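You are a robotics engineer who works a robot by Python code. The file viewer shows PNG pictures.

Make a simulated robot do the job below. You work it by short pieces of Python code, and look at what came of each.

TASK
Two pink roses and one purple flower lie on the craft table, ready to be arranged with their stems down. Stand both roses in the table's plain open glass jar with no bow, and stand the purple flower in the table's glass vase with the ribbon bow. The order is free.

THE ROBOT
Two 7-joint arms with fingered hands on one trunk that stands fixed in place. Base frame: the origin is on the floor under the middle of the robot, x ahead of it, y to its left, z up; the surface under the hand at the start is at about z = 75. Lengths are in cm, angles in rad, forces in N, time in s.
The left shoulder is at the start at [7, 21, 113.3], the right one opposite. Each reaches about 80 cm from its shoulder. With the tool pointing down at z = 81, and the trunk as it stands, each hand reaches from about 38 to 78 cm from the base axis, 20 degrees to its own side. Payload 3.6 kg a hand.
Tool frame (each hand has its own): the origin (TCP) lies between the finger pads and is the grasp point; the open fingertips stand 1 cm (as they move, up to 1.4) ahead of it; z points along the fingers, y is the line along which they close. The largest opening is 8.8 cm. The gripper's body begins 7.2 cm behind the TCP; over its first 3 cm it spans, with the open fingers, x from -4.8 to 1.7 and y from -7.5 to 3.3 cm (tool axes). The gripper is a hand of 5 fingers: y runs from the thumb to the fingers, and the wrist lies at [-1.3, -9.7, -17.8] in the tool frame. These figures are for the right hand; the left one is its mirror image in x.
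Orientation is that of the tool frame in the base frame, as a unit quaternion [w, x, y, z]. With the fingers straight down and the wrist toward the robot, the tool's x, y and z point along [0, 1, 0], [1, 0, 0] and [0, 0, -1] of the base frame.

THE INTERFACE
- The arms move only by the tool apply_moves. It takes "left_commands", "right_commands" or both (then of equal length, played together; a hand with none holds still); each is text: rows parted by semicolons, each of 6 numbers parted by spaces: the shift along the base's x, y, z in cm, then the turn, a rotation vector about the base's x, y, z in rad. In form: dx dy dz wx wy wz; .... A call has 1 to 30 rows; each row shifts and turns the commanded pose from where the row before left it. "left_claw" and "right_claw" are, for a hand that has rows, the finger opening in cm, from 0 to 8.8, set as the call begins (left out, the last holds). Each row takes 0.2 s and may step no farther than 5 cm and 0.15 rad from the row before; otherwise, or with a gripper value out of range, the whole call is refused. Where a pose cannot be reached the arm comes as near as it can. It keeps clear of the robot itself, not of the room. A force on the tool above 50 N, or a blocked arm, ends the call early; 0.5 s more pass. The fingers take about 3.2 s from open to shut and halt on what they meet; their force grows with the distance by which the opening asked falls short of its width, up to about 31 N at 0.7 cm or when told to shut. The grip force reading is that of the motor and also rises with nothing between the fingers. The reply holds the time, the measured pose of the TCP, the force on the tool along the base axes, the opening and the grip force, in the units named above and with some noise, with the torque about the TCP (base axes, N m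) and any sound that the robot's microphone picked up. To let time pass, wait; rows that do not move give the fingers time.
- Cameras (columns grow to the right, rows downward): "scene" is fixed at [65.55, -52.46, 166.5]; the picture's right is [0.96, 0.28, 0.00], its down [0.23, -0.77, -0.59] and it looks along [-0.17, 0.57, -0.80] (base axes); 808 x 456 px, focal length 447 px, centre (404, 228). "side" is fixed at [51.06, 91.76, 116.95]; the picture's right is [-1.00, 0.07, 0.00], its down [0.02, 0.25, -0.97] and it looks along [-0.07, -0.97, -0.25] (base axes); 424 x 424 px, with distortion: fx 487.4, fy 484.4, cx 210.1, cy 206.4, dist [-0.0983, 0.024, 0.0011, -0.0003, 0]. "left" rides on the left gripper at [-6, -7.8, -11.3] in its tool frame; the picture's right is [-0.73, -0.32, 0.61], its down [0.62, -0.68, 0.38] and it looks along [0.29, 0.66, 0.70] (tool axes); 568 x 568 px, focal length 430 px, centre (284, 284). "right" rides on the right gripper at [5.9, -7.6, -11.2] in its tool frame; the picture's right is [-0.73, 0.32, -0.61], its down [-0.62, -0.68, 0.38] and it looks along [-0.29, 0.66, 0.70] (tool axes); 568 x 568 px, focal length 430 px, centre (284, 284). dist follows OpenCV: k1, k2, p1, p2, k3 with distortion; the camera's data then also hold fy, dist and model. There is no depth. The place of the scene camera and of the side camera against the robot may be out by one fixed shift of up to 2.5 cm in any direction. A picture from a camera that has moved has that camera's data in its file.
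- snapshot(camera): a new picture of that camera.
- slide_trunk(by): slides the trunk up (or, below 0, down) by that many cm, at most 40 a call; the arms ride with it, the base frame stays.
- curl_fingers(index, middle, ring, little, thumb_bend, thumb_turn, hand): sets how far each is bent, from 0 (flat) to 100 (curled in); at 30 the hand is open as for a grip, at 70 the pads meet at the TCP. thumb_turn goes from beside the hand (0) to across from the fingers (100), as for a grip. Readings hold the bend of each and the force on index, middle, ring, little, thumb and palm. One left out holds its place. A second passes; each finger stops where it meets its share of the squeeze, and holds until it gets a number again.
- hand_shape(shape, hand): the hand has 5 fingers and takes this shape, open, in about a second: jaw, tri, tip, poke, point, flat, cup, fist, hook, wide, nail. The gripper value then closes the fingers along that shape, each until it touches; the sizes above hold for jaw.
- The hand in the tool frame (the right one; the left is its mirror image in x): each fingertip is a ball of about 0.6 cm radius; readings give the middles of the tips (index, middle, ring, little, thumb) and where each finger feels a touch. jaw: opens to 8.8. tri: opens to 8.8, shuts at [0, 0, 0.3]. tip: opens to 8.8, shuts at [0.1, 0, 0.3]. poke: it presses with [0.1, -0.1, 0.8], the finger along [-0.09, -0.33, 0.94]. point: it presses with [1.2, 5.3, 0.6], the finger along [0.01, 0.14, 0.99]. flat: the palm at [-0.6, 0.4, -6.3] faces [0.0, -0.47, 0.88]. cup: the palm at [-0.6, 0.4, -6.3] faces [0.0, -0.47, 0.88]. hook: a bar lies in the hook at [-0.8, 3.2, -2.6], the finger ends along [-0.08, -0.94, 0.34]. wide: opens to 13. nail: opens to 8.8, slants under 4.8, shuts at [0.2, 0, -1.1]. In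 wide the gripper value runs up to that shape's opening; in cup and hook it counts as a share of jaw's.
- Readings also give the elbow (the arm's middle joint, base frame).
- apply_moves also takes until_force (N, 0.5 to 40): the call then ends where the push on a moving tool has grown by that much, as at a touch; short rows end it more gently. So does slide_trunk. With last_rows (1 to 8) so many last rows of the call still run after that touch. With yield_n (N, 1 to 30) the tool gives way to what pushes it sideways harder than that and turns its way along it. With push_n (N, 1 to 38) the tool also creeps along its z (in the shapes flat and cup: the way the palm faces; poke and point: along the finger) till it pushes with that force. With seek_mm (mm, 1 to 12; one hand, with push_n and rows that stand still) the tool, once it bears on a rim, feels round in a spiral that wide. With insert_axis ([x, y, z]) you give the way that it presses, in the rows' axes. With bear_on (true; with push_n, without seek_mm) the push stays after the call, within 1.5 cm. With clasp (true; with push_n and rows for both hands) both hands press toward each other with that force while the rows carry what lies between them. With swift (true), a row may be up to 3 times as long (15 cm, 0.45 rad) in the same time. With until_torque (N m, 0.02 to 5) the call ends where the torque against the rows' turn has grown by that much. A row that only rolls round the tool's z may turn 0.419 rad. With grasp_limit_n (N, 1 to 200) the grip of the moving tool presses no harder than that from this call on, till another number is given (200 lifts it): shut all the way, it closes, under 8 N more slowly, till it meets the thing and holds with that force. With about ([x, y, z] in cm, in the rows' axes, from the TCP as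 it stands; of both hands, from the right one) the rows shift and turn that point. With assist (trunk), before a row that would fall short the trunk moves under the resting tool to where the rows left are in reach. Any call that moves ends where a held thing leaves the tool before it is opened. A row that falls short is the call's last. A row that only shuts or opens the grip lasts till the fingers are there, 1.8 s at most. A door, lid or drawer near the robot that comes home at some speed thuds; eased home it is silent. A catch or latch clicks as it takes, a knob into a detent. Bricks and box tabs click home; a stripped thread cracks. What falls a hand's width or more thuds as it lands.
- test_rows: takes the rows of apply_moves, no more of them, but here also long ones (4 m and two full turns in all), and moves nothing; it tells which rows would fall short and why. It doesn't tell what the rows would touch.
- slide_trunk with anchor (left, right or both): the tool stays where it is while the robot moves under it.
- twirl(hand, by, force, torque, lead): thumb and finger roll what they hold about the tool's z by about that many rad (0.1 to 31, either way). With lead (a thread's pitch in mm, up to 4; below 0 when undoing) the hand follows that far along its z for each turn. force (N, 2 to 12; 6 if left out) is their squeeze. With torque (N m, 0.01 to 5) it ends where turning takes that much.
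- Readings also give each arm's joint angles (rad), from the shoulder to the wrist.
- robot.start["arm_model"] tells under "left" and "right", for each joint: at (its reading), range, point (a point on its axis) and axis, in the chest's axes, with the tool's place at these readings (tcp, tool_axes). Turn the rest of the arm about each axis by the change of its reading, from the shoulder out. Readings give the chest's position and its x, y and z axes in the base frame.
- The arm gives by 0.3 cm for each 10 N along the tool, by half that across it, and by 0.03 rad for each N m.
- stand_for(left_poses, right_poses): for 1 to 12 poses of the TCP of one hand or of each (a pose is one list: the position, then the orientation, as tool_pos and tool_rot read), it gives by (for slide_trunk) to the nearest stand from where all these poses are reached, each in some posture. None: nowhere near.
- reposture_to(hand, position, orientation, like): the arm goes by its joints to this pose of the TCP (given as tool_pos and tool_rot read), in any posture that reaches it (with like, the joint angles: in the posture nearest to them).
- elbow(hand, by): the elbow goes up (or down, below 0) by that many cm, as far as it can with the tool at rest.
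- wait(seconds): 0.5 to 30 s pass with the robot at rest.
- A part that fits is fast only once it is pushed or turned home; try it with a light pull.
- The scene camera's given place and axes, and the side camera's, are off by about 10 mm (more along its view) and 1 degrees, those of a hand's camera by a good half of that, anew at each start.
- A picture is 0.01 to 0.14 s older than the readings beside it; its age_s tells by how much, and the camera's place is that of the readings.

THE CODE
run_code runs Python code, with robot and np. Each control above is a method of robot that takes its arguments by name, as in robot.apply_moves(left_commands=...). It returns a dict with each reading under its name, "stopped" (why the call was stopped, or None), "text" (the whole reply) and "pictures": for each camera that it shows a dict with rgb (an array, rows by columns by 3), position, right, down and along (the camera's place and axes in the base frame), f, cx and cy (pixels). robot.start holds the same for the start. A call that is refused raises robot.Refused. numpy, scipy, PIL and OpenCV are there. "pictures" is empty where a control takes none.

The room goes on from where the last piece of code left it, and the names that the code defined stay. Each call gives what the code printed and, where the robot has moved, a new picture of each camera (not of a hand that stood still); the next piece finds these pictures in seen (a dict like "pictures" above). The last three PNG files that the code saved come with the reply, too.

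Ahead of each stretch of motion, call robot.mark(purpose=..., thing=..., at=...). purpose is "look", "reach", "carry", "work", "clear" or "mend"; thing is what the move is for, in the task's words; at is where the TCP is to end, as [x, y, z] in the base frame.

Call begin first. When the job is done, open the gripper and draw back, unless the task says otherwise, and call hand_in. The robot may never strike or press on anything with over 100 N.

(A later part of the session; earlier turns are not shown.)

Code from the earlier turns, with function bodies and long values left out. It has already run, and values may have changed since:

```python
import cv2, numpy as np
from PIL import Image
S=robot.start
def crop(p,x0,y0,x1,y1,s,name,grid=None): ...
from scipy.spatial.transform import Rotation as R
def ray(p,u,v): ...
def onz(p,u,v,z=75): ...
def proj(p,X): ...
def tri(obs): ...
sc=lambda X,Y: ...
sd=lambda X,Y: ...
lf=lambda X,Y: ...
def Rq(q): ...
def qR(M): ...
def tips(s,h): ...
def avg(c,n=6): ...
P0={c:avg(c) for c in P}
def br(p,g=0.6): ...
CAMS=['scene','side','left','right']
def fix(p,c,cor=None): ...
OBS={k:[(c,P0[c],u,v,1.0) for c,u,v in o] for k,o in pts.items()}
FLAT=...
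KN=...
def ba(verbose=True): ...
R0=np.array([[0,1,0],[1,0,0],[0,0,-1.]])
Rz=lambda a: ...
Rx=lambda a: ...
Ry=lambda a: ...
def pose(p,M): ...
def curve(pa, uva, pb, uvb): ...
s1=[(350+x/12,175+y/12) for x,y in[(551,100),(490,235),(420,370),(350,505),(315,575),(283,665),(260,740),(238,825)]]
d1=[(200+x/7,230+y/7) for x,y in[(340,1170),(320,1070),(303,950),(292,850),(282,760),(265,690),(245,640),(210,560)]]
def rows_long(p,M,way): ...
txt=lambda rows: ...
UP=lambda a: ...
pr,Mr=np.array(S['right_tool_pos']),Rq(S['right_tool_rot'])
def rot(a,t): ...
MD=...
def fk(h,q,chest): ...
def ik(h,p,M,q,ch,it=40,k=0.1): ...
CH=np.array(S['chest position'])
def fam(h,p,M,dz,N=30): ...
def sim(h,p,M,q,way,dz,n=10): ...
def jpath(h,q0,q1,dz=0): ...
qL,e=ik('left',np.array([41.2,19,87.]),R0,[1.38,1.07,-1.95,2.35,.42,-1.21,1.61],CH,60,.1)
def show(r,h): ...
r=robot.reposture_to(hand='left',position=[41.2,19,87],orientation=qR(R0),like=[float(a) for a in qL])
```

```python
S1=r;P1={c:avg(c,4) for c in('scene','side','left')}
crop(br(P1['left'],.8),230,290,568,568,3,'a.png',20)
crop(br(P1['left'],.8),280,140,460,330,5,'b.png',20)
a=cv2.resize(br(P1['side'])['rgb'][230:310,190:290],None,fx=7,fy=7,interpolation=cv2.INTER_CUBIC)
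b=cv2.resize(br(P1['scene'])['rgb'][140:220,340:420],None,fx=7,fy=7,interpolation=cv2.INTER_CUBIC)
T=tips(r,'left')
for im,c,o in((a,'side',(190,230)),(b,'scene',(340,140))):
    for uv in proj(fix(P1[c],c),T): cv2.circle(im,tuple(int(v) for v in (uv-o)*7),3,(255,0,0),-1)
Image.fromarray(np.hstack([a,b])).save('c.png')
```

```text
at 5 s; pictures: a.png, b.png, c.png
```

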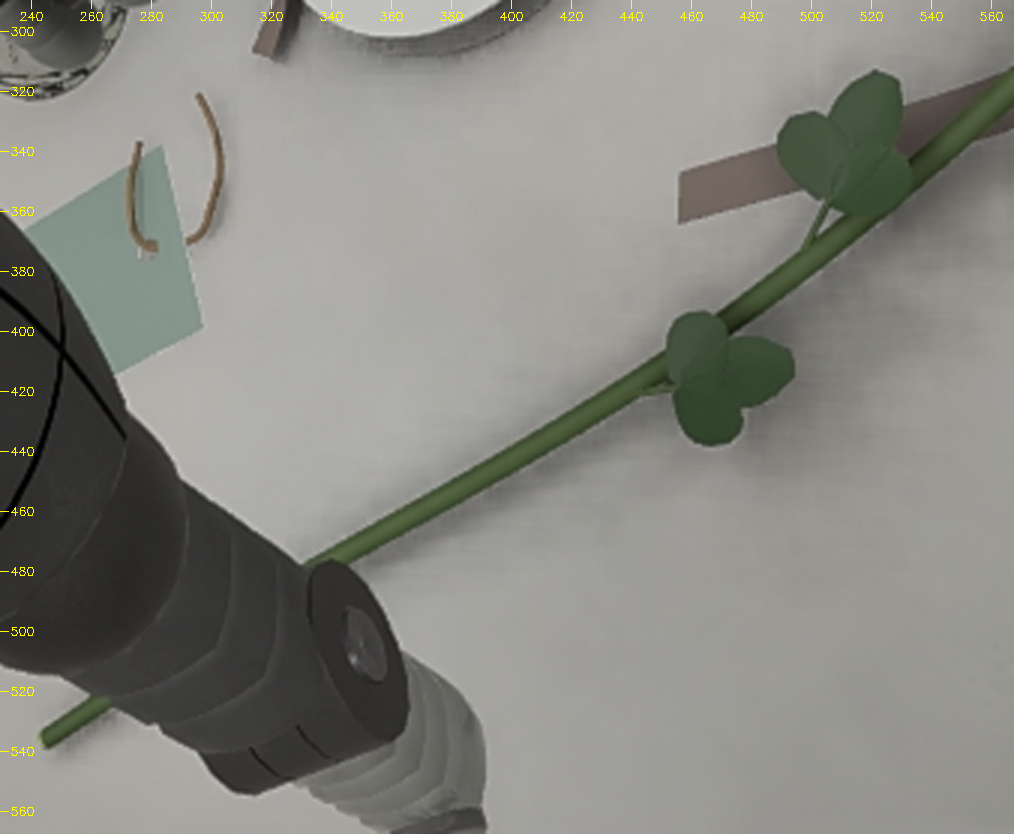

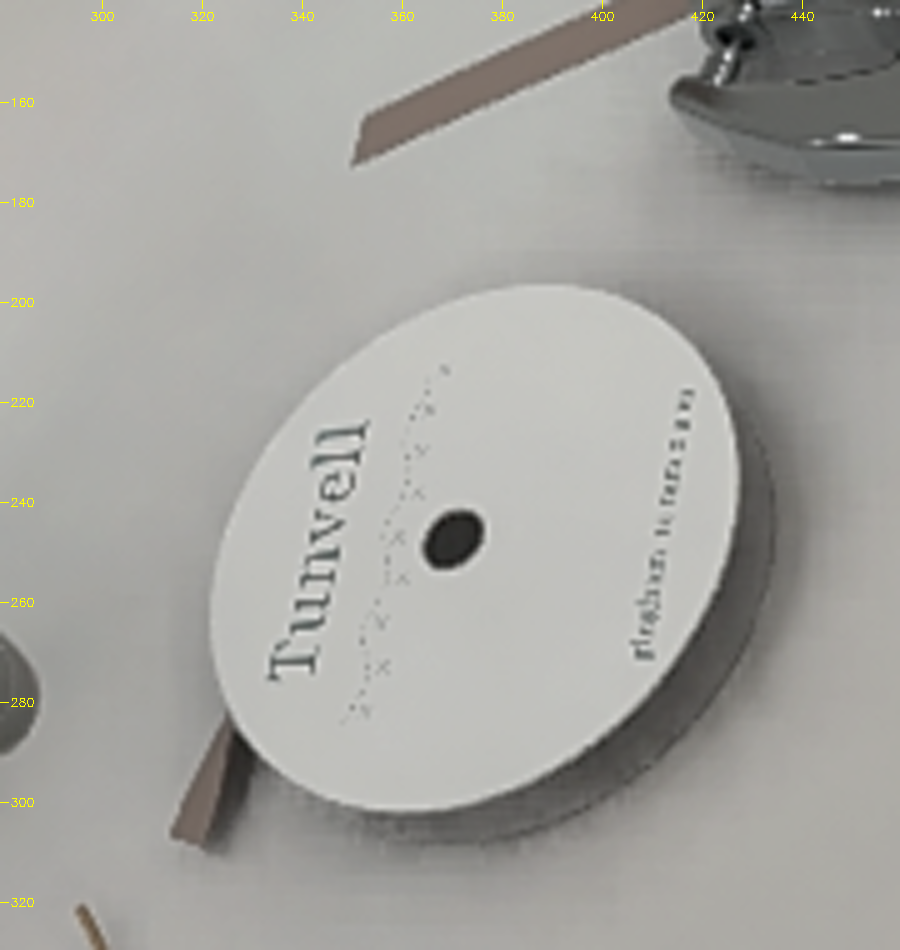

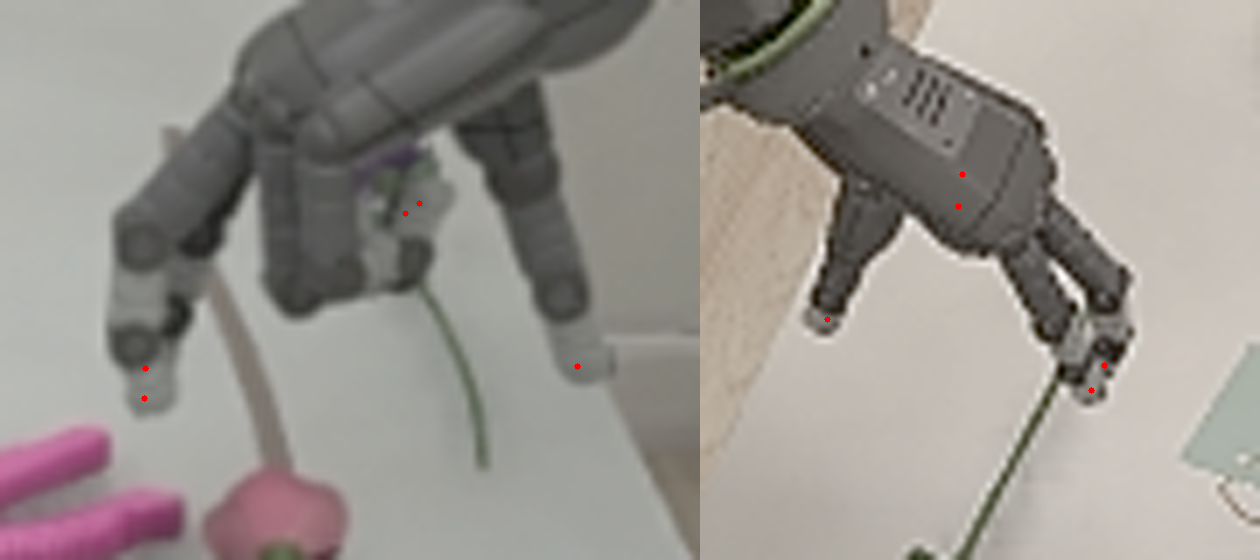

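```python
A_=lambda X,Y:(230+X/3,290+Y/3);B_=lambda X,Y:(280+X/5,140+Y/5)
L1=P1['left']
OBS['r1end'].append(('left',L1,*A_(43,740),1.5));OBS['card3'].append(('left',L1,*A_(203,326),1));OBS['rib2a'].append(('left',L1,*A_(679,198),1))
OBS['spool'].append(('left',L1,*B_(454,539),1));OBS['ribend'].append(('left',L1,*B_(358,142),1))
OBS['ribend']=[o for o in OBS['ribend'] if o[0]!='side']
OBS['card4']=[('left',L1,*A_(162,145),1),('left',P0['left'],330+444/3,130+911/3,1)];FLAT['card4']=.05
KN+=[('side',P1['side'],T[1],190+149/7,230+393/7,1),('side',P1['side'],T[4],190+582/7,230+360/7,1),('scene',P1['scene'],T[4],340+122/7,140+319/7,1),('scene',P1['scene'],T[0],340+388/7,140+388/7,1)]
W=ba()
F={c:fix(P0[c],c) for c in CAMS}
l1=[A_(*a) for a in[(43,740),(340,553),(430,504),(520,452),(580,416),(640,380),(735,314),(805,263),(860,222),(930,162),(1005,90)]]
c1=curve(fix(L1,'left'),l1,F['scene'],s1);print(c1);print(curve(fix(L1,'left'),l1,F['side'],d1))
```

```text
r1end [41.94 32.87 75.23] [ 0.1 -0.1  0.  -1.  -0.6  0.1]
r1head [41.9   7.39 77.14] [-0. -0. -0.  0.]
r2end [ 53.85 -11.    75.32] [-0.2 -0.1 -0.2 -0.2]
r2head [ 75.74 -23.63  76.97] [-0.7 -0.1  0.7  3.   0.7 -0.7]
phead [ 34.93 -20.61  77.07] [-0.  -0.  -0.1  0. ]
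spool [52.72 15.54 76.28] [-0.1 -0.1  0.   0.3  0.1  0.2 -0.1 -0.2]
card1 [48.75 32.55 75.07] [-0.3 -0.2 -0.2 -0.   0.  -0. ]
card2 [53.49 31.73 75.08] [ 0.1 -0.4  0.   0.1  0.2 -0.1]
card3 [47.57 25.55 75.15] [-0.2  0.6 -0.4  0.5 -0.1 -0.1  0.2  0.2]
jartop [58.2  26.02 88.  ] [-0.4  0.1  0.1  0.1 -0.2 -0.2]
vasetop [70.52  9.77 87.77] [-0.5  0.2 -0.3 -0.1 -0.1  0. ]
jarbot [58.26 26.28 75.35] [ 0.1  0.   0.1 -0. ]
vasebot [70.58 10.03 75.45] [0.2 0.  0.1 0. ]
ribend [61.41 13.22 75.05] [ 0.4 -0.3  0.3  0.5 -0.2 -0.4]
rib2a [43.85 15.4  75.08] [-0.2 -0.3 -0.3  0.1  0.1  0. ]
rib2b [ 41.5  -30.77  75.07] [ 0.  -0.   0.  -0.2]
plier [44.1   3.7  75.79] [-0.1 -0.  -0.1  0. ]
d1 [ 89.45 -17.17  75.24] [ 2.8  0.6 -8.6  0.8]
d2 [ 92.08 -20.7   75.13] [-0.8 -0.7  2.4 -0.5]
d3 [ 97.04 -21.1   75.21] [ 0.6  0.3 -1.   0.5]
twine [77.21 45.21 75.68] [ 0.1 -0.2  0.1  0. ]
card4 [52.33 24.75 75.09] [ 0.2  0.1 -0.2 -0.1]
scene [0.4 0.5]; scene [0.2 0. ]; scene [0.5 0. ]; side [ 0.1 -0.2]; side [-0.2 -0.2]; side [-0.1  0.4]; side [ 0.5 -0.4]; side [ 0.3 -0.4]; right [ 0.9 -0.8]; right [ 0.3 -1. ]; right [1.  1.1]; right [-6.8  1.5]; left [-0.   1.6]; left [-0.7 -0.8]; left [0.6 0.7]; left [-0.  -3.3]; side [0.1 0.1]; side [-0.2 -0.1]; scene [ 0.3 -0.1]; scene [-0.1  0.2]; scene [ 1.85 -0.75 -1.31] [1.49 0.72 0.83]
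side [-0.73 -1.49  0.44] [-0.07  0.18 -0.14]
left [-0.36 -0.65 -0.01] [ 0.1  -0.02  0.42]
right [-0.27 -0.06 -1.31] [-0.3  -0.3  -0.44]
table 75.02831744883326
[[41.97 32.9  75.1   0.07]
 [41.66 24.34 75.72  0.  ]
 [41.5  22.22 75.77  0.02]
 [41.37 20.18 75.89  0.02]
 [41.3  18.87 76.02  0.01]
 [41.23 17.63 76.1   0.01]
 [41.25 15.67 76.24  0.  ]
 [41.3  14.28 76.29  0.  ]
 [41.37 13.22 76.31  0.  ]
 [41.5  11.83 76.47  0.01]
 [41.71 10.34 76.7   0.01]]
[[41.94 32.86 75.2   0.  ]
 [41.63 24.29 75.82  0.  ]
 [41.47 22.19 75.86  0.  ]
 [41.34 20.15 76.    0.  ]
 [41.25 18.84 76.14  0.  ]
 [41.21 17.61 76.16  0.  ]
 [41.23 15.66 76.29  0.01]
 [41.29 14.27 76.35  0.  ]
 [41.36 13.22 76.34  0.  ]
 [41.51 11.83 76.45  0.01]
 [41.72 10.33 76.66  0.  ]]
at 5 s; pictures: none, as the robot has not moved
```

```python
CMD={'left':(np.array([41.2,19,87.]),R0.copy()),'right':(pr.copy(),Mr.copy())}
def seg(p,M,p2,M2,n=None,v=3.0,w=0.11,ease=True):
    p2=np.array(p2,float);rv=R.from_matrix(M2@M.T).as_rotvec();d=p2-p
    if n is None: n=int(np.ceil(max(np.linalg.norm(d)/v,np.linalg.norm(rv)/w,1)))+(2 if ease else 0)
    k=np.ones(n)
    if ease and n>=5: k[[0,-1]]=.35;k[[1,-2]]=.75
    k/=k.sum()
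    return [np.r_[d*a,rv*a] for a in k]
def play(h,rows,claw=None,**kw):
    global last
    a={h+'_commands':txt(rows)}
    if claw is not None:a[h+'_claw']=claw
    r=robot.apply_moves(**a,**kw);last=r
    p,M=CMD[h]
    for x in rows: p=p+x[:3];M=R.from_rotvec(x[3:]).as_matrix()@M
    if r['stopped']: p,M=np.array(r[h+'_tool_pos']),Rq(r[h+'_tool_rot'])
    CMD[h]=(p,M)
    print('cmd',p,'err',np.array(r[h+'_tool_pos'])-p,np.degrees(R.from_matrix(Rq(r[h+'_tool_rot'])@M.T).as_rotvec()),r['stopped'])
    ex=[l for l in r['text'].split('\n') if not l.startswith(('left_','right_','clock','chest','trunk'))]
    if ex:print(ex)
    return r
def go(h,p,M=None,claw=None,n=None,v=3.0,w=.11,**kw):
    return play(h,seg(*CMD[h],p,CMD[h][1] if M is None else M,n,v,w),claw,**kw)
G1=Rz(-3)@R0
r=go('left',[41.28,18.9,77.2],G1,claw=2.0,n=11);show(r,'left')
```

```text
cmd [41.28 18.9  77.2 ] err [-0.02  0.01  0.07] [ 0.24 -0.09  0.08] None
["left joints allow a turn about the tool's z of: [0.873, -0.349]"]
stopped None t 7.5
tool_pos [41.26, 18.91, 77.27]
tool_rot [-0.001, 0.725, 0.689, 0.002]
wrist_force [0.1, 0.1, 0.6]
grip_width 2.18
finger_force 0.1
bend [61.0, 61.0, 95.0, 96.0, 59.0, 100.0]
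finger forces [0.0, 0.0, 0.1, 0.1, 0.0, 0.1]
fingertips [[-0.71, 1.6, 0.34], [0.7, 1.6, 0.31], [2.16, -0.56, -4.6], [3.0, -0.68, -5.19], [-0.07, -1.69, 0.13]]
joint angles [1.333, 1.026, -2.033, 2.271, 0.297, -1.119, 1.646]
elbow [24.47, 45.89, 108.08]
chest [0.31, -0.04, 113.44]
at 8 s; pictures: scene, left, side
```

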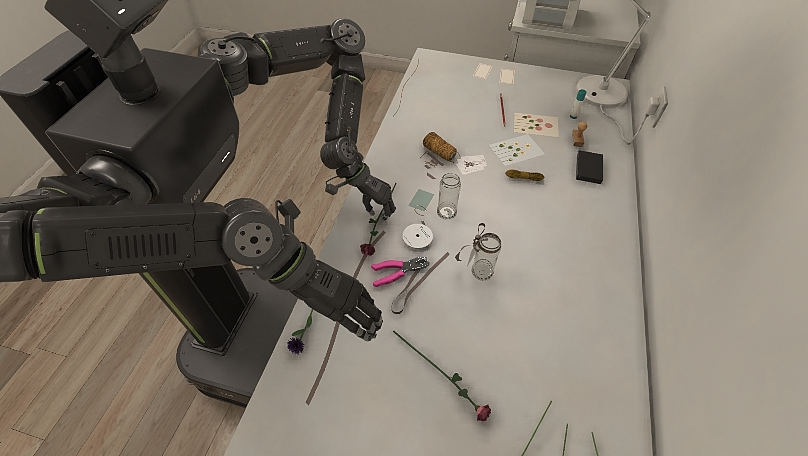

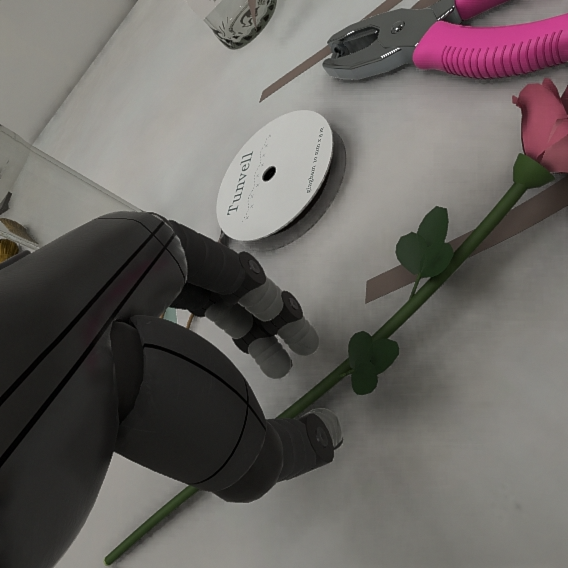

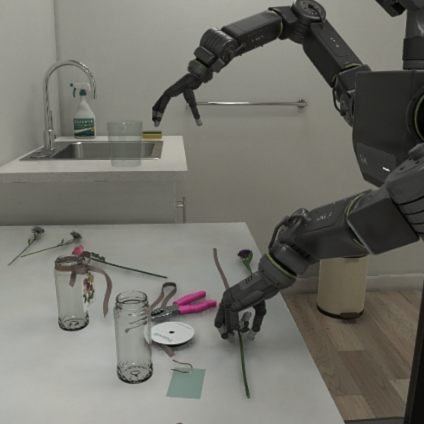

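```python
L2=avg('left',3);T=tips(r,'left')
im=cv2.resize(br(L2)['rgb'][250:480,220:450],None,fx=4,fy=4,interpolation=cv2.INTER_CUBIC)
for uv in proj(fix(L2,'left'),T): cv2.circle(im,tuple(int(v) for v in (uv-(220,250))*4),3,(255,0,0),-1)
for uv in proj(fix(L2,'left'),c1[:,:3]): cv2.circle(im,tuple(int(v) for v in (uv-(220,250))*4),3,(255,255,0),-1)
Image.fromarray(im).save('a.png')
print(proj(fix(L2,'left'),np.array([W['spool'],W['r1end'],W['rib2a'],W['ribend']])))
crop(br(seen['side']),200,280,290,360,8,'b.png',10)
```

```text
[[268.79 174.19]
 [105.38 564.5 ]
 [366.42 293.22]
 [260.27  97.  ]]
at 8 s; pictures: a.png, b.png
```

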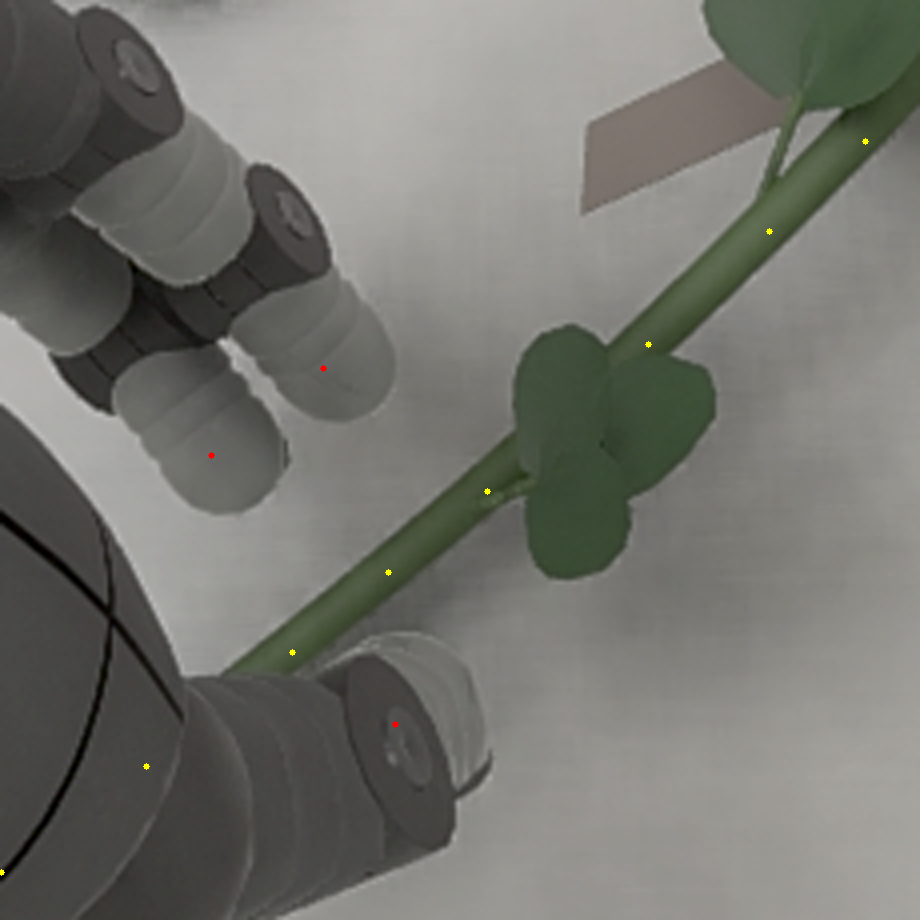

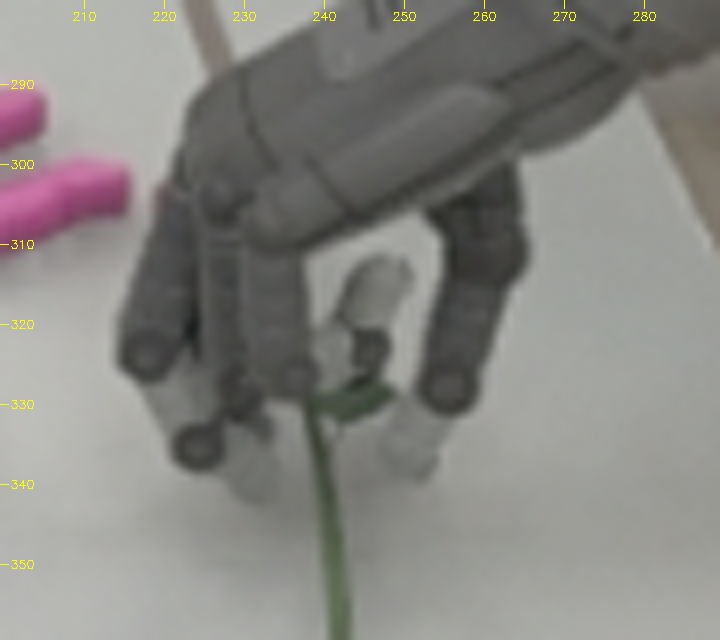

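```python
r=go('left',[41.32,18.85,76.2],n=3,until_force=4)
r=play('left',[np.zeros(6)]*6,claw=0,grasp_limit_n=8);show(r,'left')
print(r['text'])
```

```text
cmd [41.32 18.85 76.2 ] err [-0.06  0.05  0.  ] [ 0.24 -0.09  0.08] None
["left joints allow a turn about the tool's z of: [0.873, -0.349]"]
cmd [41.32 18.85 76.2 ] err [-0.06  0.03  0.  ] [ 0.24 -0.09  0.08] None
["left joints allow a turn about the tool's z of: [0.873, -0.349]"]
stopped None t 11.6
tool_pos [41.26, 18.88, 76.2]
tool_rot [-0.001, 0.725, 0.689, 0.002]
wrist_force [0.1, -0.1, 0.7]
grip_width 0.02
finger_force 7.9
bend [71.0, 72.0, 100.0, 100.0, 72.0, 100.0]
finger forces [0.1, 0.0, 0.0, 0.0, 0.1, 0.1]
fingertips [[-0.71, 0.28, 0.15], [0.79, 0.09, 0.3], [2.09, -0.44, -5.47], [3.08, -0.39, -5.88], [-0.07, -0.39, 0.09]]
joint angles [1.304, 1.012, -2.035, 2.244, 0.269, -1.108, 1.66]
elbow [24.68, 45.81, 107.24]
chest [0.3, -0.04, 113.44]
clock: 11.6
left_tool_pos: [41.26, 18.88, 76.2]
left_tool_rot: [-0.001, 0.725, 0.689, 0.002]
left_wrist_force: [0.1, -0.1, 0.7]
left_mean force: [-0.03, -0.1, 0.04]
left_moment: [-0.02, -0.02, 0.0]
left_grip_width: 0.02
left_finger_force: 7.9
left_shape: tri
left_bend: [71.0, 72.0, 100.0, 100.0, 72.0, 100.0]
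left_finger forces: [0.1, 0.0, 0.0, 0.0, 0.1, 0.1]
left_fingertips: [[-0.71, 0.28, 0.15], [0.79, 0.09, 0.3], [2.09, -0.44, -5.47], [3.08, -0.39, -5.88], [-0.07, -0.39, 0.09]]
left_joint angles: [1.304, 1.012, -2.035, 2.244, 0.269, -1.108, 1.66]
left_elbow: [24.68, 45.81, 107.24]
right_tool_pos: [51.01, -24.77, 108.85]
right_tool_rot: [0.0, 0.707, 0.707, -0.001]
right_wrist_force: [0.1, 0.1, 1.1]
right_mean force: [-0.02, 0.0, -0.08]
right_moment: [-0.02, 0.01, -0.01]
right_grip_width: 8.78
right_finger_force: 0.0
right_shape: jaw
right_bend: [30.0, 30.0, 30.0, 30.0, 30.0, 97.0]
right_finger forces: [0.0, 0.0, 0.0, 0.0, 0.0, 0.1]
right_fingertips: [[0.51, 4.92, 0.16], [-0.87, 4.96, 0.25], [-2.32, 5.03, -0.02], [-3.63, 4.84, -1.62], [0.01, -4.99, 0.06]]
right_joint angles: [-0.337, 2.388, 0.422, 2.012, -1.414, 0.77, -2.201]
right_elbow: [16.79, -41.26, 134.4]
left joints allow a turn about the tool's z of: [0.873, -0.349]
trunk travel left (down, up): [-66.9, 27.1]
chest position: [0.3, -0.04, 113.44]
chest axes: [[1.0, 0.0, -0.0022], [0.0, 1.0, 0.0], [0.0022, 0.0, 1.0]]
at 12 s; pictures: scene, left, side
```

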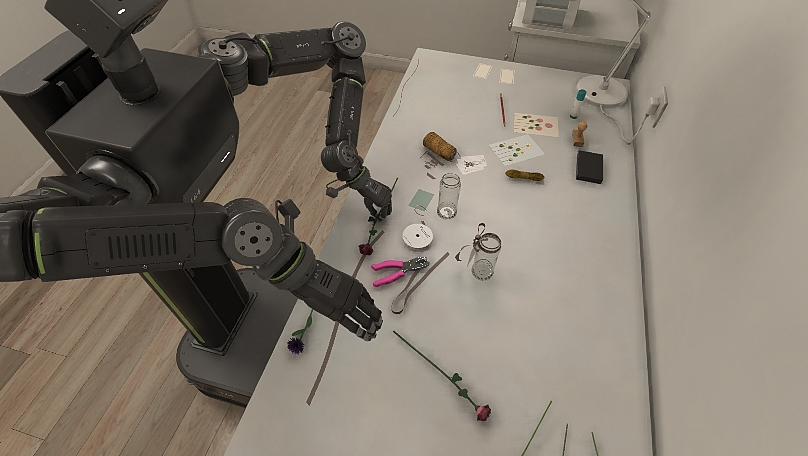

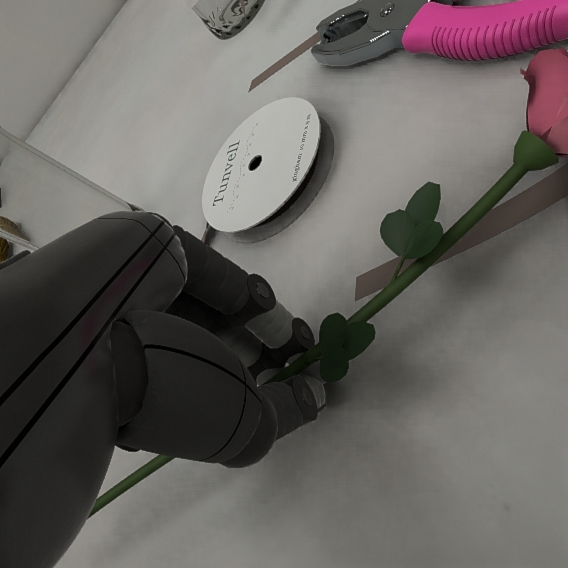

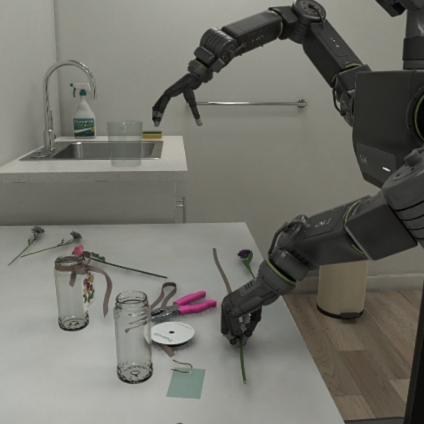

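```python
P2={c:avg(c,5) for c in('scene','side','left')}
crop(br(P2['left'],.5),220,270,400,450,5,'a.png',20)
crop(br(P2['side'],.5),205,290,285,400,9,'b.png',10)
crop(br(P2['scene'],.6),345,165,415,265,9,'c.png',10)
```

```text
at 15 s; pictures: a.png, b.png, c.png
```

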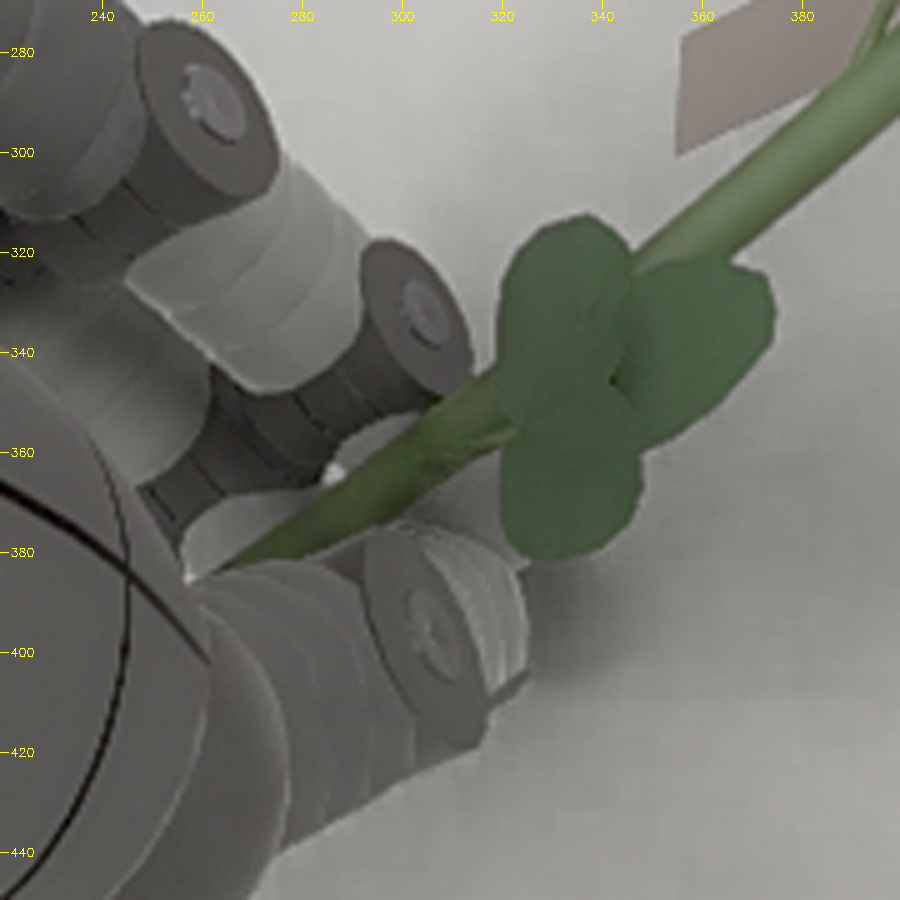

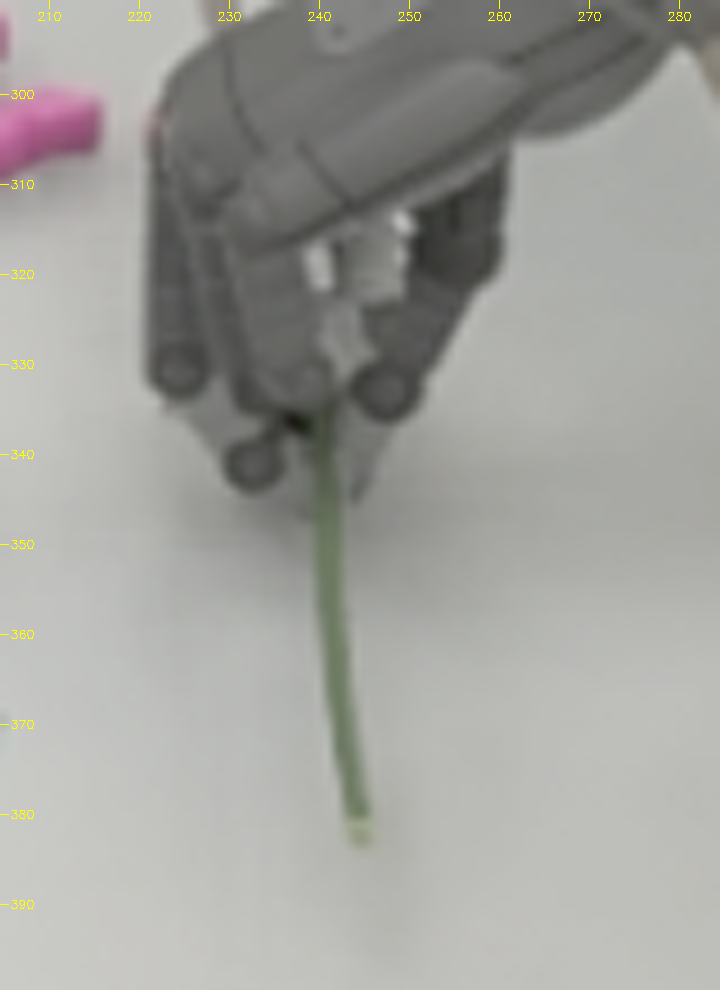

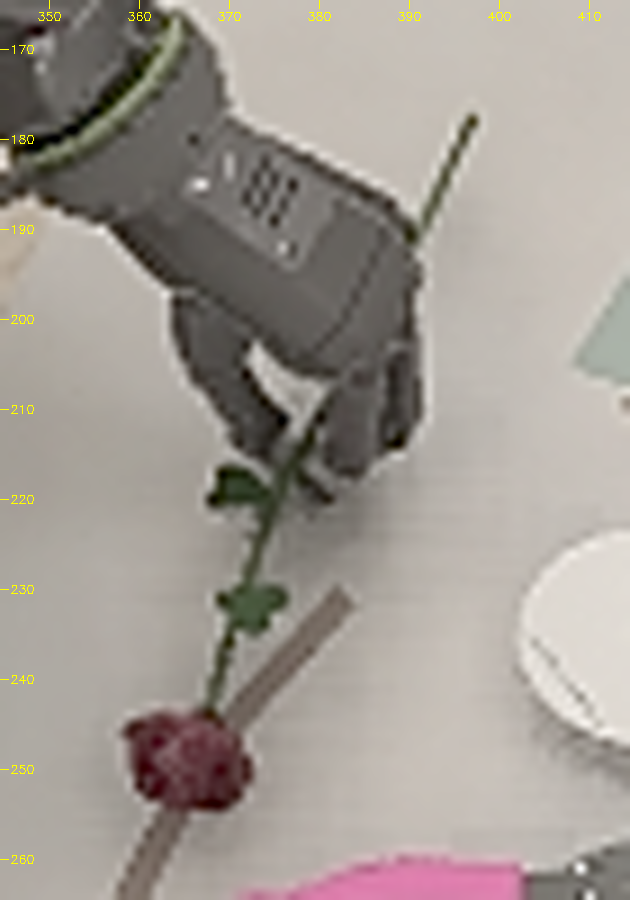

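```python
F2={c:fix(P2[c],c) for c in P2}
l=[(92,511),(130,484),(165,459),(220+330/5,270+530/5),(220+400/5,270+477/5),(220+490/5,270+408/5),(220+700/5,270+240/5),(220+860/5,270+110/5),(460,230),(500,190),(520,168)]
s=[(345+x/9,165+y/9) for x,y in[(474,118),(420,230),(310,437),(275,500),(255,565),(232,630),(210,708)]]
d=[(205+x/9,290+y/9) for x,y in[(361,833),(345,740),(333,640),(327,540),(324,440),(322,400)]]
pt,Mt=np.array(r['left_tool_pos']),Rq(r['left_tool_rot'])
c=curve(F2['left'],l,F2['scene'],s);print(np.c_[c,(c[:,:3]-pt)@Mt])
c=curve(F2['left'],l[:6],F2['side'],d);print(np.c_[c,(c[:,:3]-pt)@Mt])
print(tri([(F2['scene'],*s[0]),(F2['side'],*d[0])]))
l2=[(107,562),(150,525),(192,491),(220+280/4,250+655/4),(220+380/4,250+571/4),(220+480/4,250+487/4),(220+645/4,250+341/4),(220+768/4,250+229/4),(480,233),(518,189)]
c=curve(fix(L2,'left'),l2,F['scene'],s1);print(np.c_[c,(c[:,:3]-pt)@Mt])
```

```text
[[42.26 28.96 77.32  0.   10.13  0.49 -1.07]
 [42.05 26.57 77.26  0.03  7.72  0.4  -1.02]
 [41.86 24.54 77.23  0.01  5.69  0.31 -1.01]
 [41.24 18.63 77.07  0.   -0.24 -0.01 -0.87]
 [41.18 18.   77.09  0.   -0.88 -0.03 -0.9 ]
 [41.11 17.21 77.13  0.   -1.67 -0.07 -0.93]
 [41.11 15.5  77.    0.01 -3.38  0.02 -0.82]
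 [41.16 14.26 76.87  0.01 -4.62  0.13 -0.69]
 [41.26 11.63 76.86  0.01 -7.23  0.37 -0.69]
 [41.4  10.11 76.86  0.01 -8.75  0.59 -0.69]
 [41.48  9.37 76.93  0.01 -9.49  0.7  -0.77]]
[[42.26 28.96 77.32  0.   10.12  0.49 -1.08]
 [42.09 26.65 77.21  0.    7.81  0.43 -0.98]
 [41.88 24.57 77.2   0.    5.72  0.33 -0.98]
 [41.2  18.6  77.13  0.   -0.28 -0.05 -0.93]
 [41.2  18.1  76.91  0.17 -0.78 -0.01 -0.72]
 [41.22 17.45 76.62  0.42 -1.43  0.03 -0.43]]
(array([42.51, 32.71, 77.53]), array([0.04, 0.04]))
[[42.   32.76 75.21  0.02 13.89  0.03  1.05]
 [41.92 29.26 75.41  0.02 10.4   0.13  0.83]
 [41.77 26.25 75.58  0.01  7.38  0.14  0.66]
 [41.4  20.28 75.96  0.02  1.41  0.06  0.25]
 [41.32 18.92 76.08  0.01  0.04  0.06  0.12]
 [41.26 17.64 76.18  0.01 -1.24  0.07  0.01]
 [41.26 15.66 76.3   0.   -3.22  0.16 -0.11]
 [41.31 14.26 76.32  0.01 -4.61  0.29 -0.14]
 [41.61 11.16 76.61  0.   -7.69  0.74 -0.45]
 [41.81  9.53 76.79  0.01 -9.31  1.03 -0.63]]
at 15 s; pictures: none, as the robot has not moved
```

```python
robot.mark(purpose='mend',thing='first pink rose',at=[41.3,18.85,76.35])
r=go('left',[41.3,18.85,76.33],claw=1.3,n=4);show(r,'left')
def stemline(p,pts,half=9):
    # refine polyline points to the centre of the green band across it
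    im=p['rgb'].astype(float);g=(im[...,1]-im[...,2])/(im.sum(2)/3+12)
    pts=np.array(pts,float);out=[]
    for i,a in enumerate(pts):
        t=pts[min(i+1,len(pts)-1)]-pts[max(i-1,0)];t/=np.linalg.norm(t);n=np.array([-t[1],t[0]])
        s=np.linspace(-half,half,8*half+1);q=a+s[:,None]*n-.5
        v=cv2.remap(g.astype(np.float32),q[:,0].astype(np.float32)[None],q[:,1].astype(np.float32)[None],cv2.INTER_LINEAR)[0]
        m=v>(v.max()+np.percentile(v,15))/2
        out.append(a+n*s[m].mean())
    return np.array(out)
P3={c:avg(c,3) for c in('scene','side','left')};F3={c:fix(P3[c],c) for c in P3}
crop(br(P3['left'],.5),220,270,400,450,5,'a.png',20)
crop(br(P3['side'],.5),205,300,285,410,9,'b.png',10)
crop(br(P3['scene'],.6),345,165,415,265,9,'c.png',10)
```

```text
cmd [41.3  18.85 76.33] err [-0.11 -0.06 -0.05] [ 0.24 -0.09  0.08] None
["left joints allow a turn about the tool's z of: [0.873, -0.349]"]
stopped None t 16.6
tool_pos [41.19, 18.79, 76.28]
tool_rot [-0.001, 0.725, 0.689, 0.002]
wrist_force [-0.6, -0.5, -0.3]
grip_width 1.42
finger_force 0.0
bend [64.0, 64.0, 95.0, 97.0, 63.0, 100.0]
finger forces [0.1, 0.0, 0.0, 0.0, 0.1, 0.1]
fingertips [[-0.69, 1.17, 0.28], [0.67, 1.32, 0.34], [2.1, -0.54, -4.63], [3.03, -0.61, -5.21], [-0.01, -1.28, 0.09]]
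joint angles [1.307, 1.014, -2.033, 2.25, 0.272, -1.112, 1.658]
elbow [24.46, 45.83, 107.88]
chest [0.3, -0.04, 113.44]
at 17 s; pictures: scene, left, side, a.png, b.png, c.png
```

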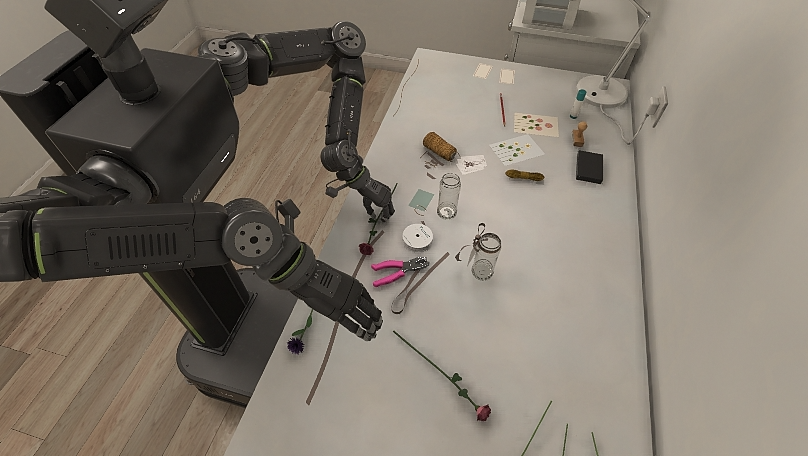

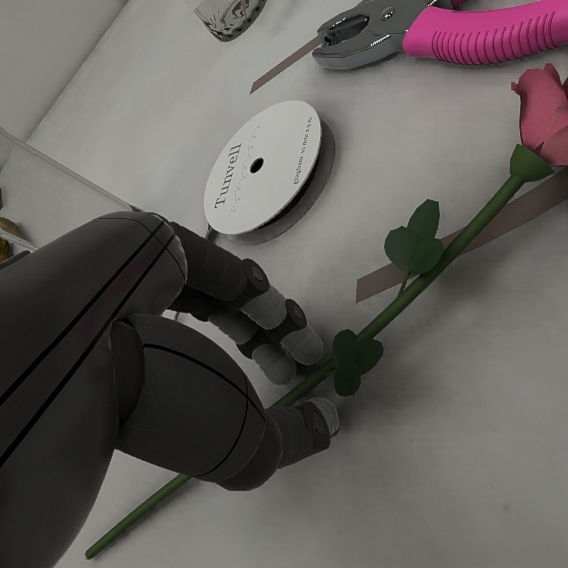

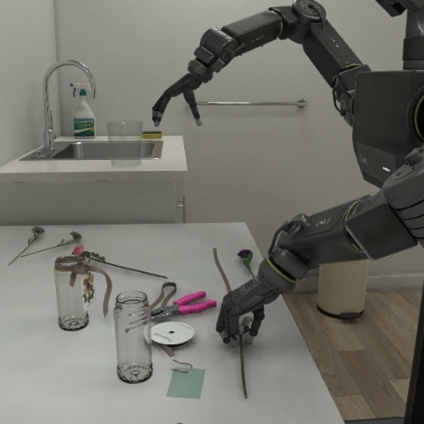

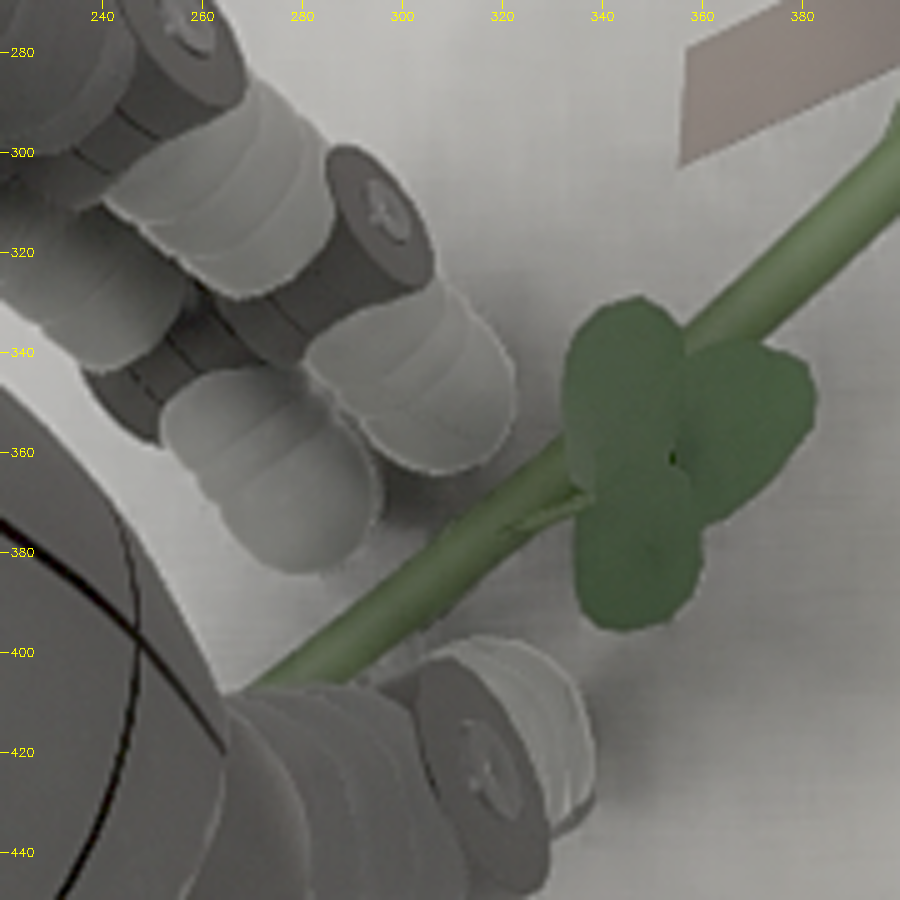

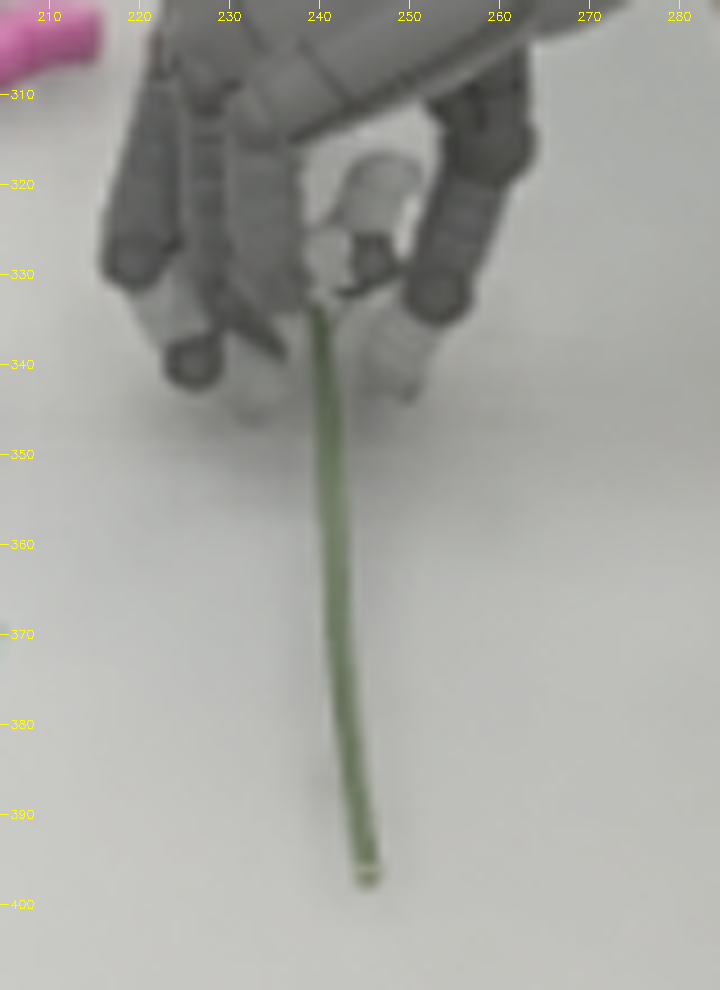

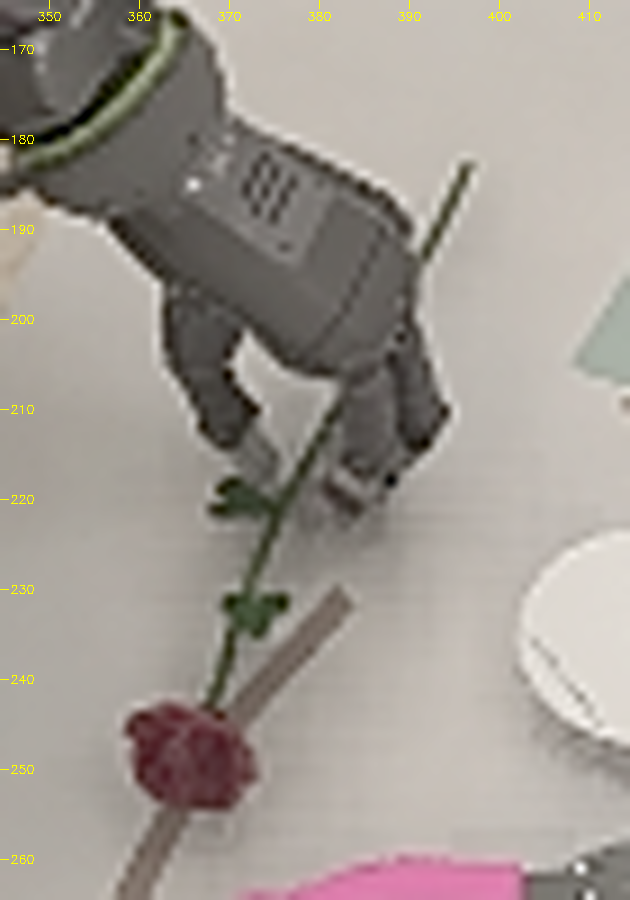

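```python
l=[(88,557),(140,513),(185,478),(220+300/5,270+677/5),(220+400/5,270+598/5),(220+480/5,270+535/5),(220+750/5,270+315/5),(220+860/5,270+210/5),(480,220),(517,180)]
s=[(345+x/9,165+y/9) for x,y in[(469,165),(423,258),(340,400),(280,505),(258,560),(231,635),(210,708)]]
pt,Mt=np.array(r['left_tool_pos']),Rq(r['left_tool_rot'])
c=curve(F3['left'],l,F3['scene'],s);print(np.c_[c,(c[:,:3]-pt)@Mt])
r=play('left',[np.r_[.06,0,.1,0,0,0]]+[np.zeros(6)]*4,claw=0.3,grasp_limit_n=6);show(r,'left')
crop(br(avg('left',3),.5),220,270,400,450,5,'a.png',20)
```

```text
[[42.31 32.88 75.21  0.06 14.12  0.4   1.13]
 [42.12 28.68 75.46  0.01  9.92  0.42  0.86]
 [41.81 25.42 75.73  0.02  6.65  0.28  0.58]
 [41.27 19.85 76.15  0.    1.06  0.03  0.14]
 [41.19 18.83 76.24  0.02  0.04 -0.01  0.04]
 [41.11 18.04 76.3   0.01 -0.76 -0.04 -0.02]
 [41.03 15.62 76.36  0.01 -3.17  0.   -0.09]
 [41.06 14.64 76.43  0.   -4.15  0.08 -0.16]
 [41.31 10.91 76.74  0.   -7.86  0.52 -0.5 ]
 [41.46  9.46 76.83  0.01 -9.3   0.74 -0.59]]
cmd [41.36 18.85 76.43] err [-0.03 -0.11 -0.08] [ 0.24 -0.09  0.08] None
["left joints allow a turn about the tool's z of: [0.873, -0.349]"]
stopped None t 19.8
tool_pos [41.33, 18.74, 76.35]
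tool_rot [-0.001, 0.725, 0.689, 0.002]
wrist_force [0.0, 0.0, -0.8]
grip_width 0.18
finger_force 0.1
bend [69.0, 68.0, 95.0, 96.0, 69.0, 100.0]
finger forces [0.1, 0.2, 0.1, 0.0, 0.3, 0.0]
fingertips [[-0.77, 0.75, 0.32], [0.78, 0.81, 0.4], [2.1, -0.61, -4.76], [2.97, -0.74, -5.22], [-0.04, -0.86, 0.25]]
joint angles [1.309, 1.014, -2.032, 2.248, 0.276, -1.112, 1.656]
elbow [24.46, 45.83, 107.88]
chest [0.3, -0.04, 113.44]
at 20 s; pictures: scene, left, side, a.png
```

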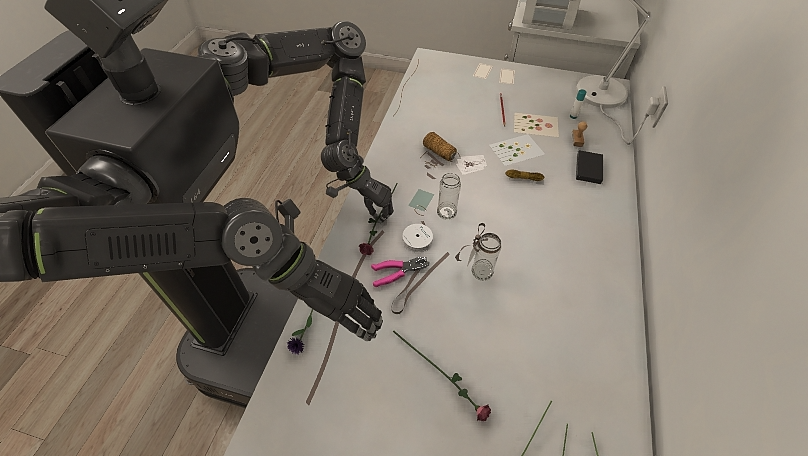

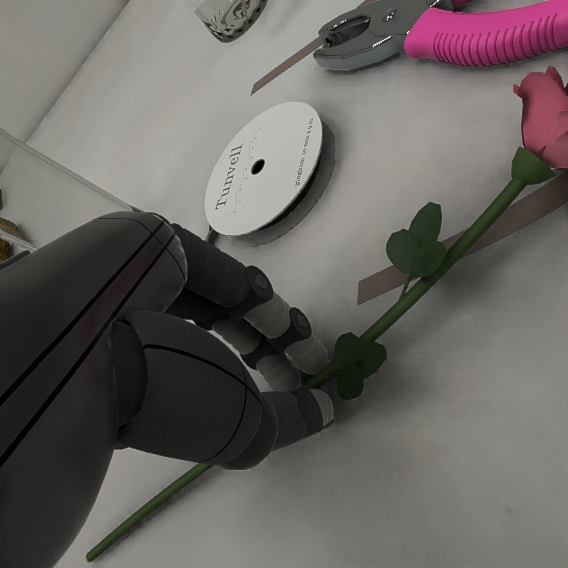

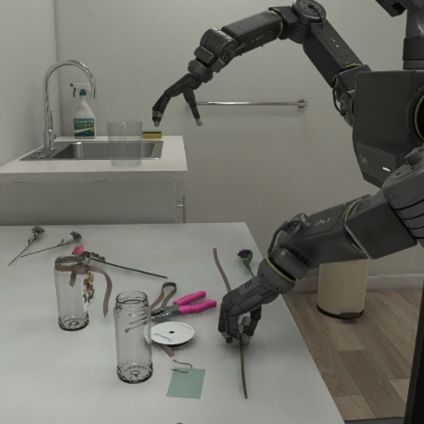

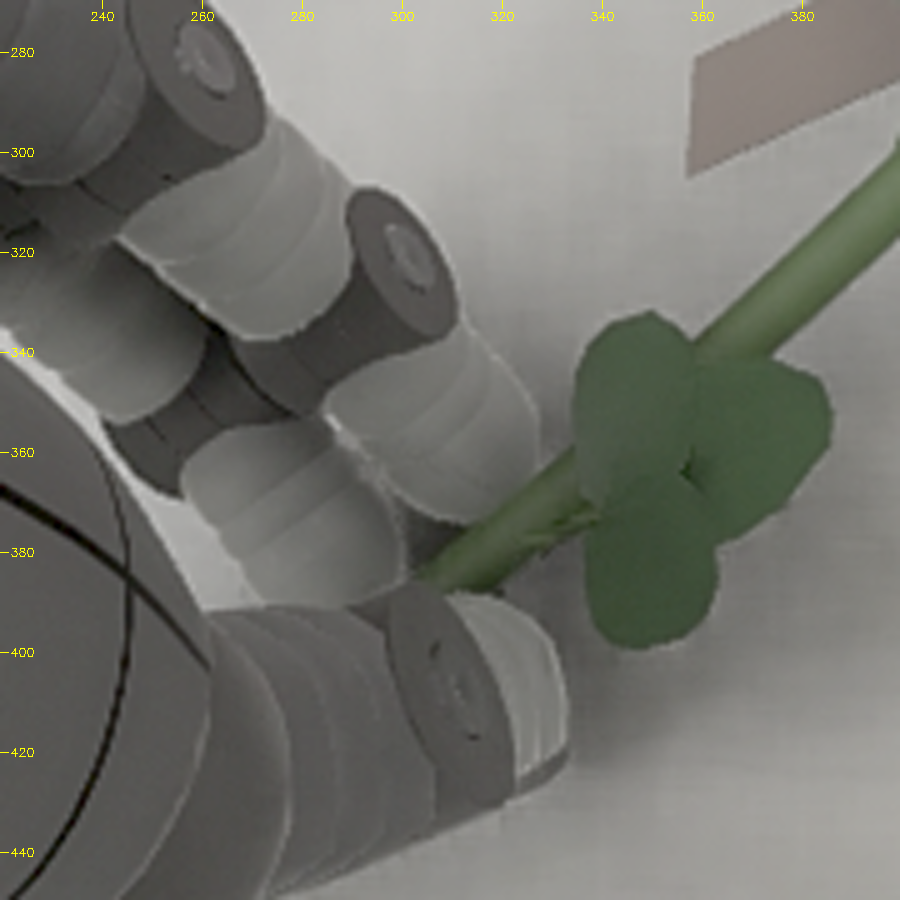

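```python
r=play('left',[np.r_[0,0,.15,0,0,0]]+[np.zeros(6)]*4,claw=0.12,grasp_limit_n=4);show(r,'left')
print([ (k,v) for k,v in r.items() if 'touch' in k])
crop(br(avg('left',3),.5),220,270,400,450,5,'a.png',20)
```

```text
cmd [41.36 18.85 76.58] err [-0.15 -0.12 -0.02] [ 0.24 -0.09  0.08] None
["left joints allow a turn about the tool's z of: [0.873, -0.349]"]
stopped None t 21.0
tool_pos [41.21, 18.73, 76.56]
tool_rot [-0.001, 0.725, 0.689, 0.002]
wrist_force [0.5, 0.2, -0.2]
grip_width 0.0
finger_force 4.3
bend [69.0, 70.0, 98.0, 99.0, 70.0, 100.0]
finger forces [1.7, 2.4, 0.1, 0.0, 4.1, 0.0]
fingertips [[-0.68, 0.57, 0.32], [0.7, 0.66, 0.42], [2.05, -0.54, -5.04], [3.04, -0.72, -5.48], [0.04, -0.69, 0.3]]
joint angles [1.312, 1.018, -2.03, 2.253, 0.281, -1.112, 1.651]
elbow [24.64, 45.64, 107.48]
chest [0.3, -0.04, 113.44]
[('left_touch', [[-0.68, 0.21, 0.4], [0.8, 0.1, 0.46], None, None, [0.01, -0.29, 0.39]])]
at 21 s; pictures: scene, side, a.png
```

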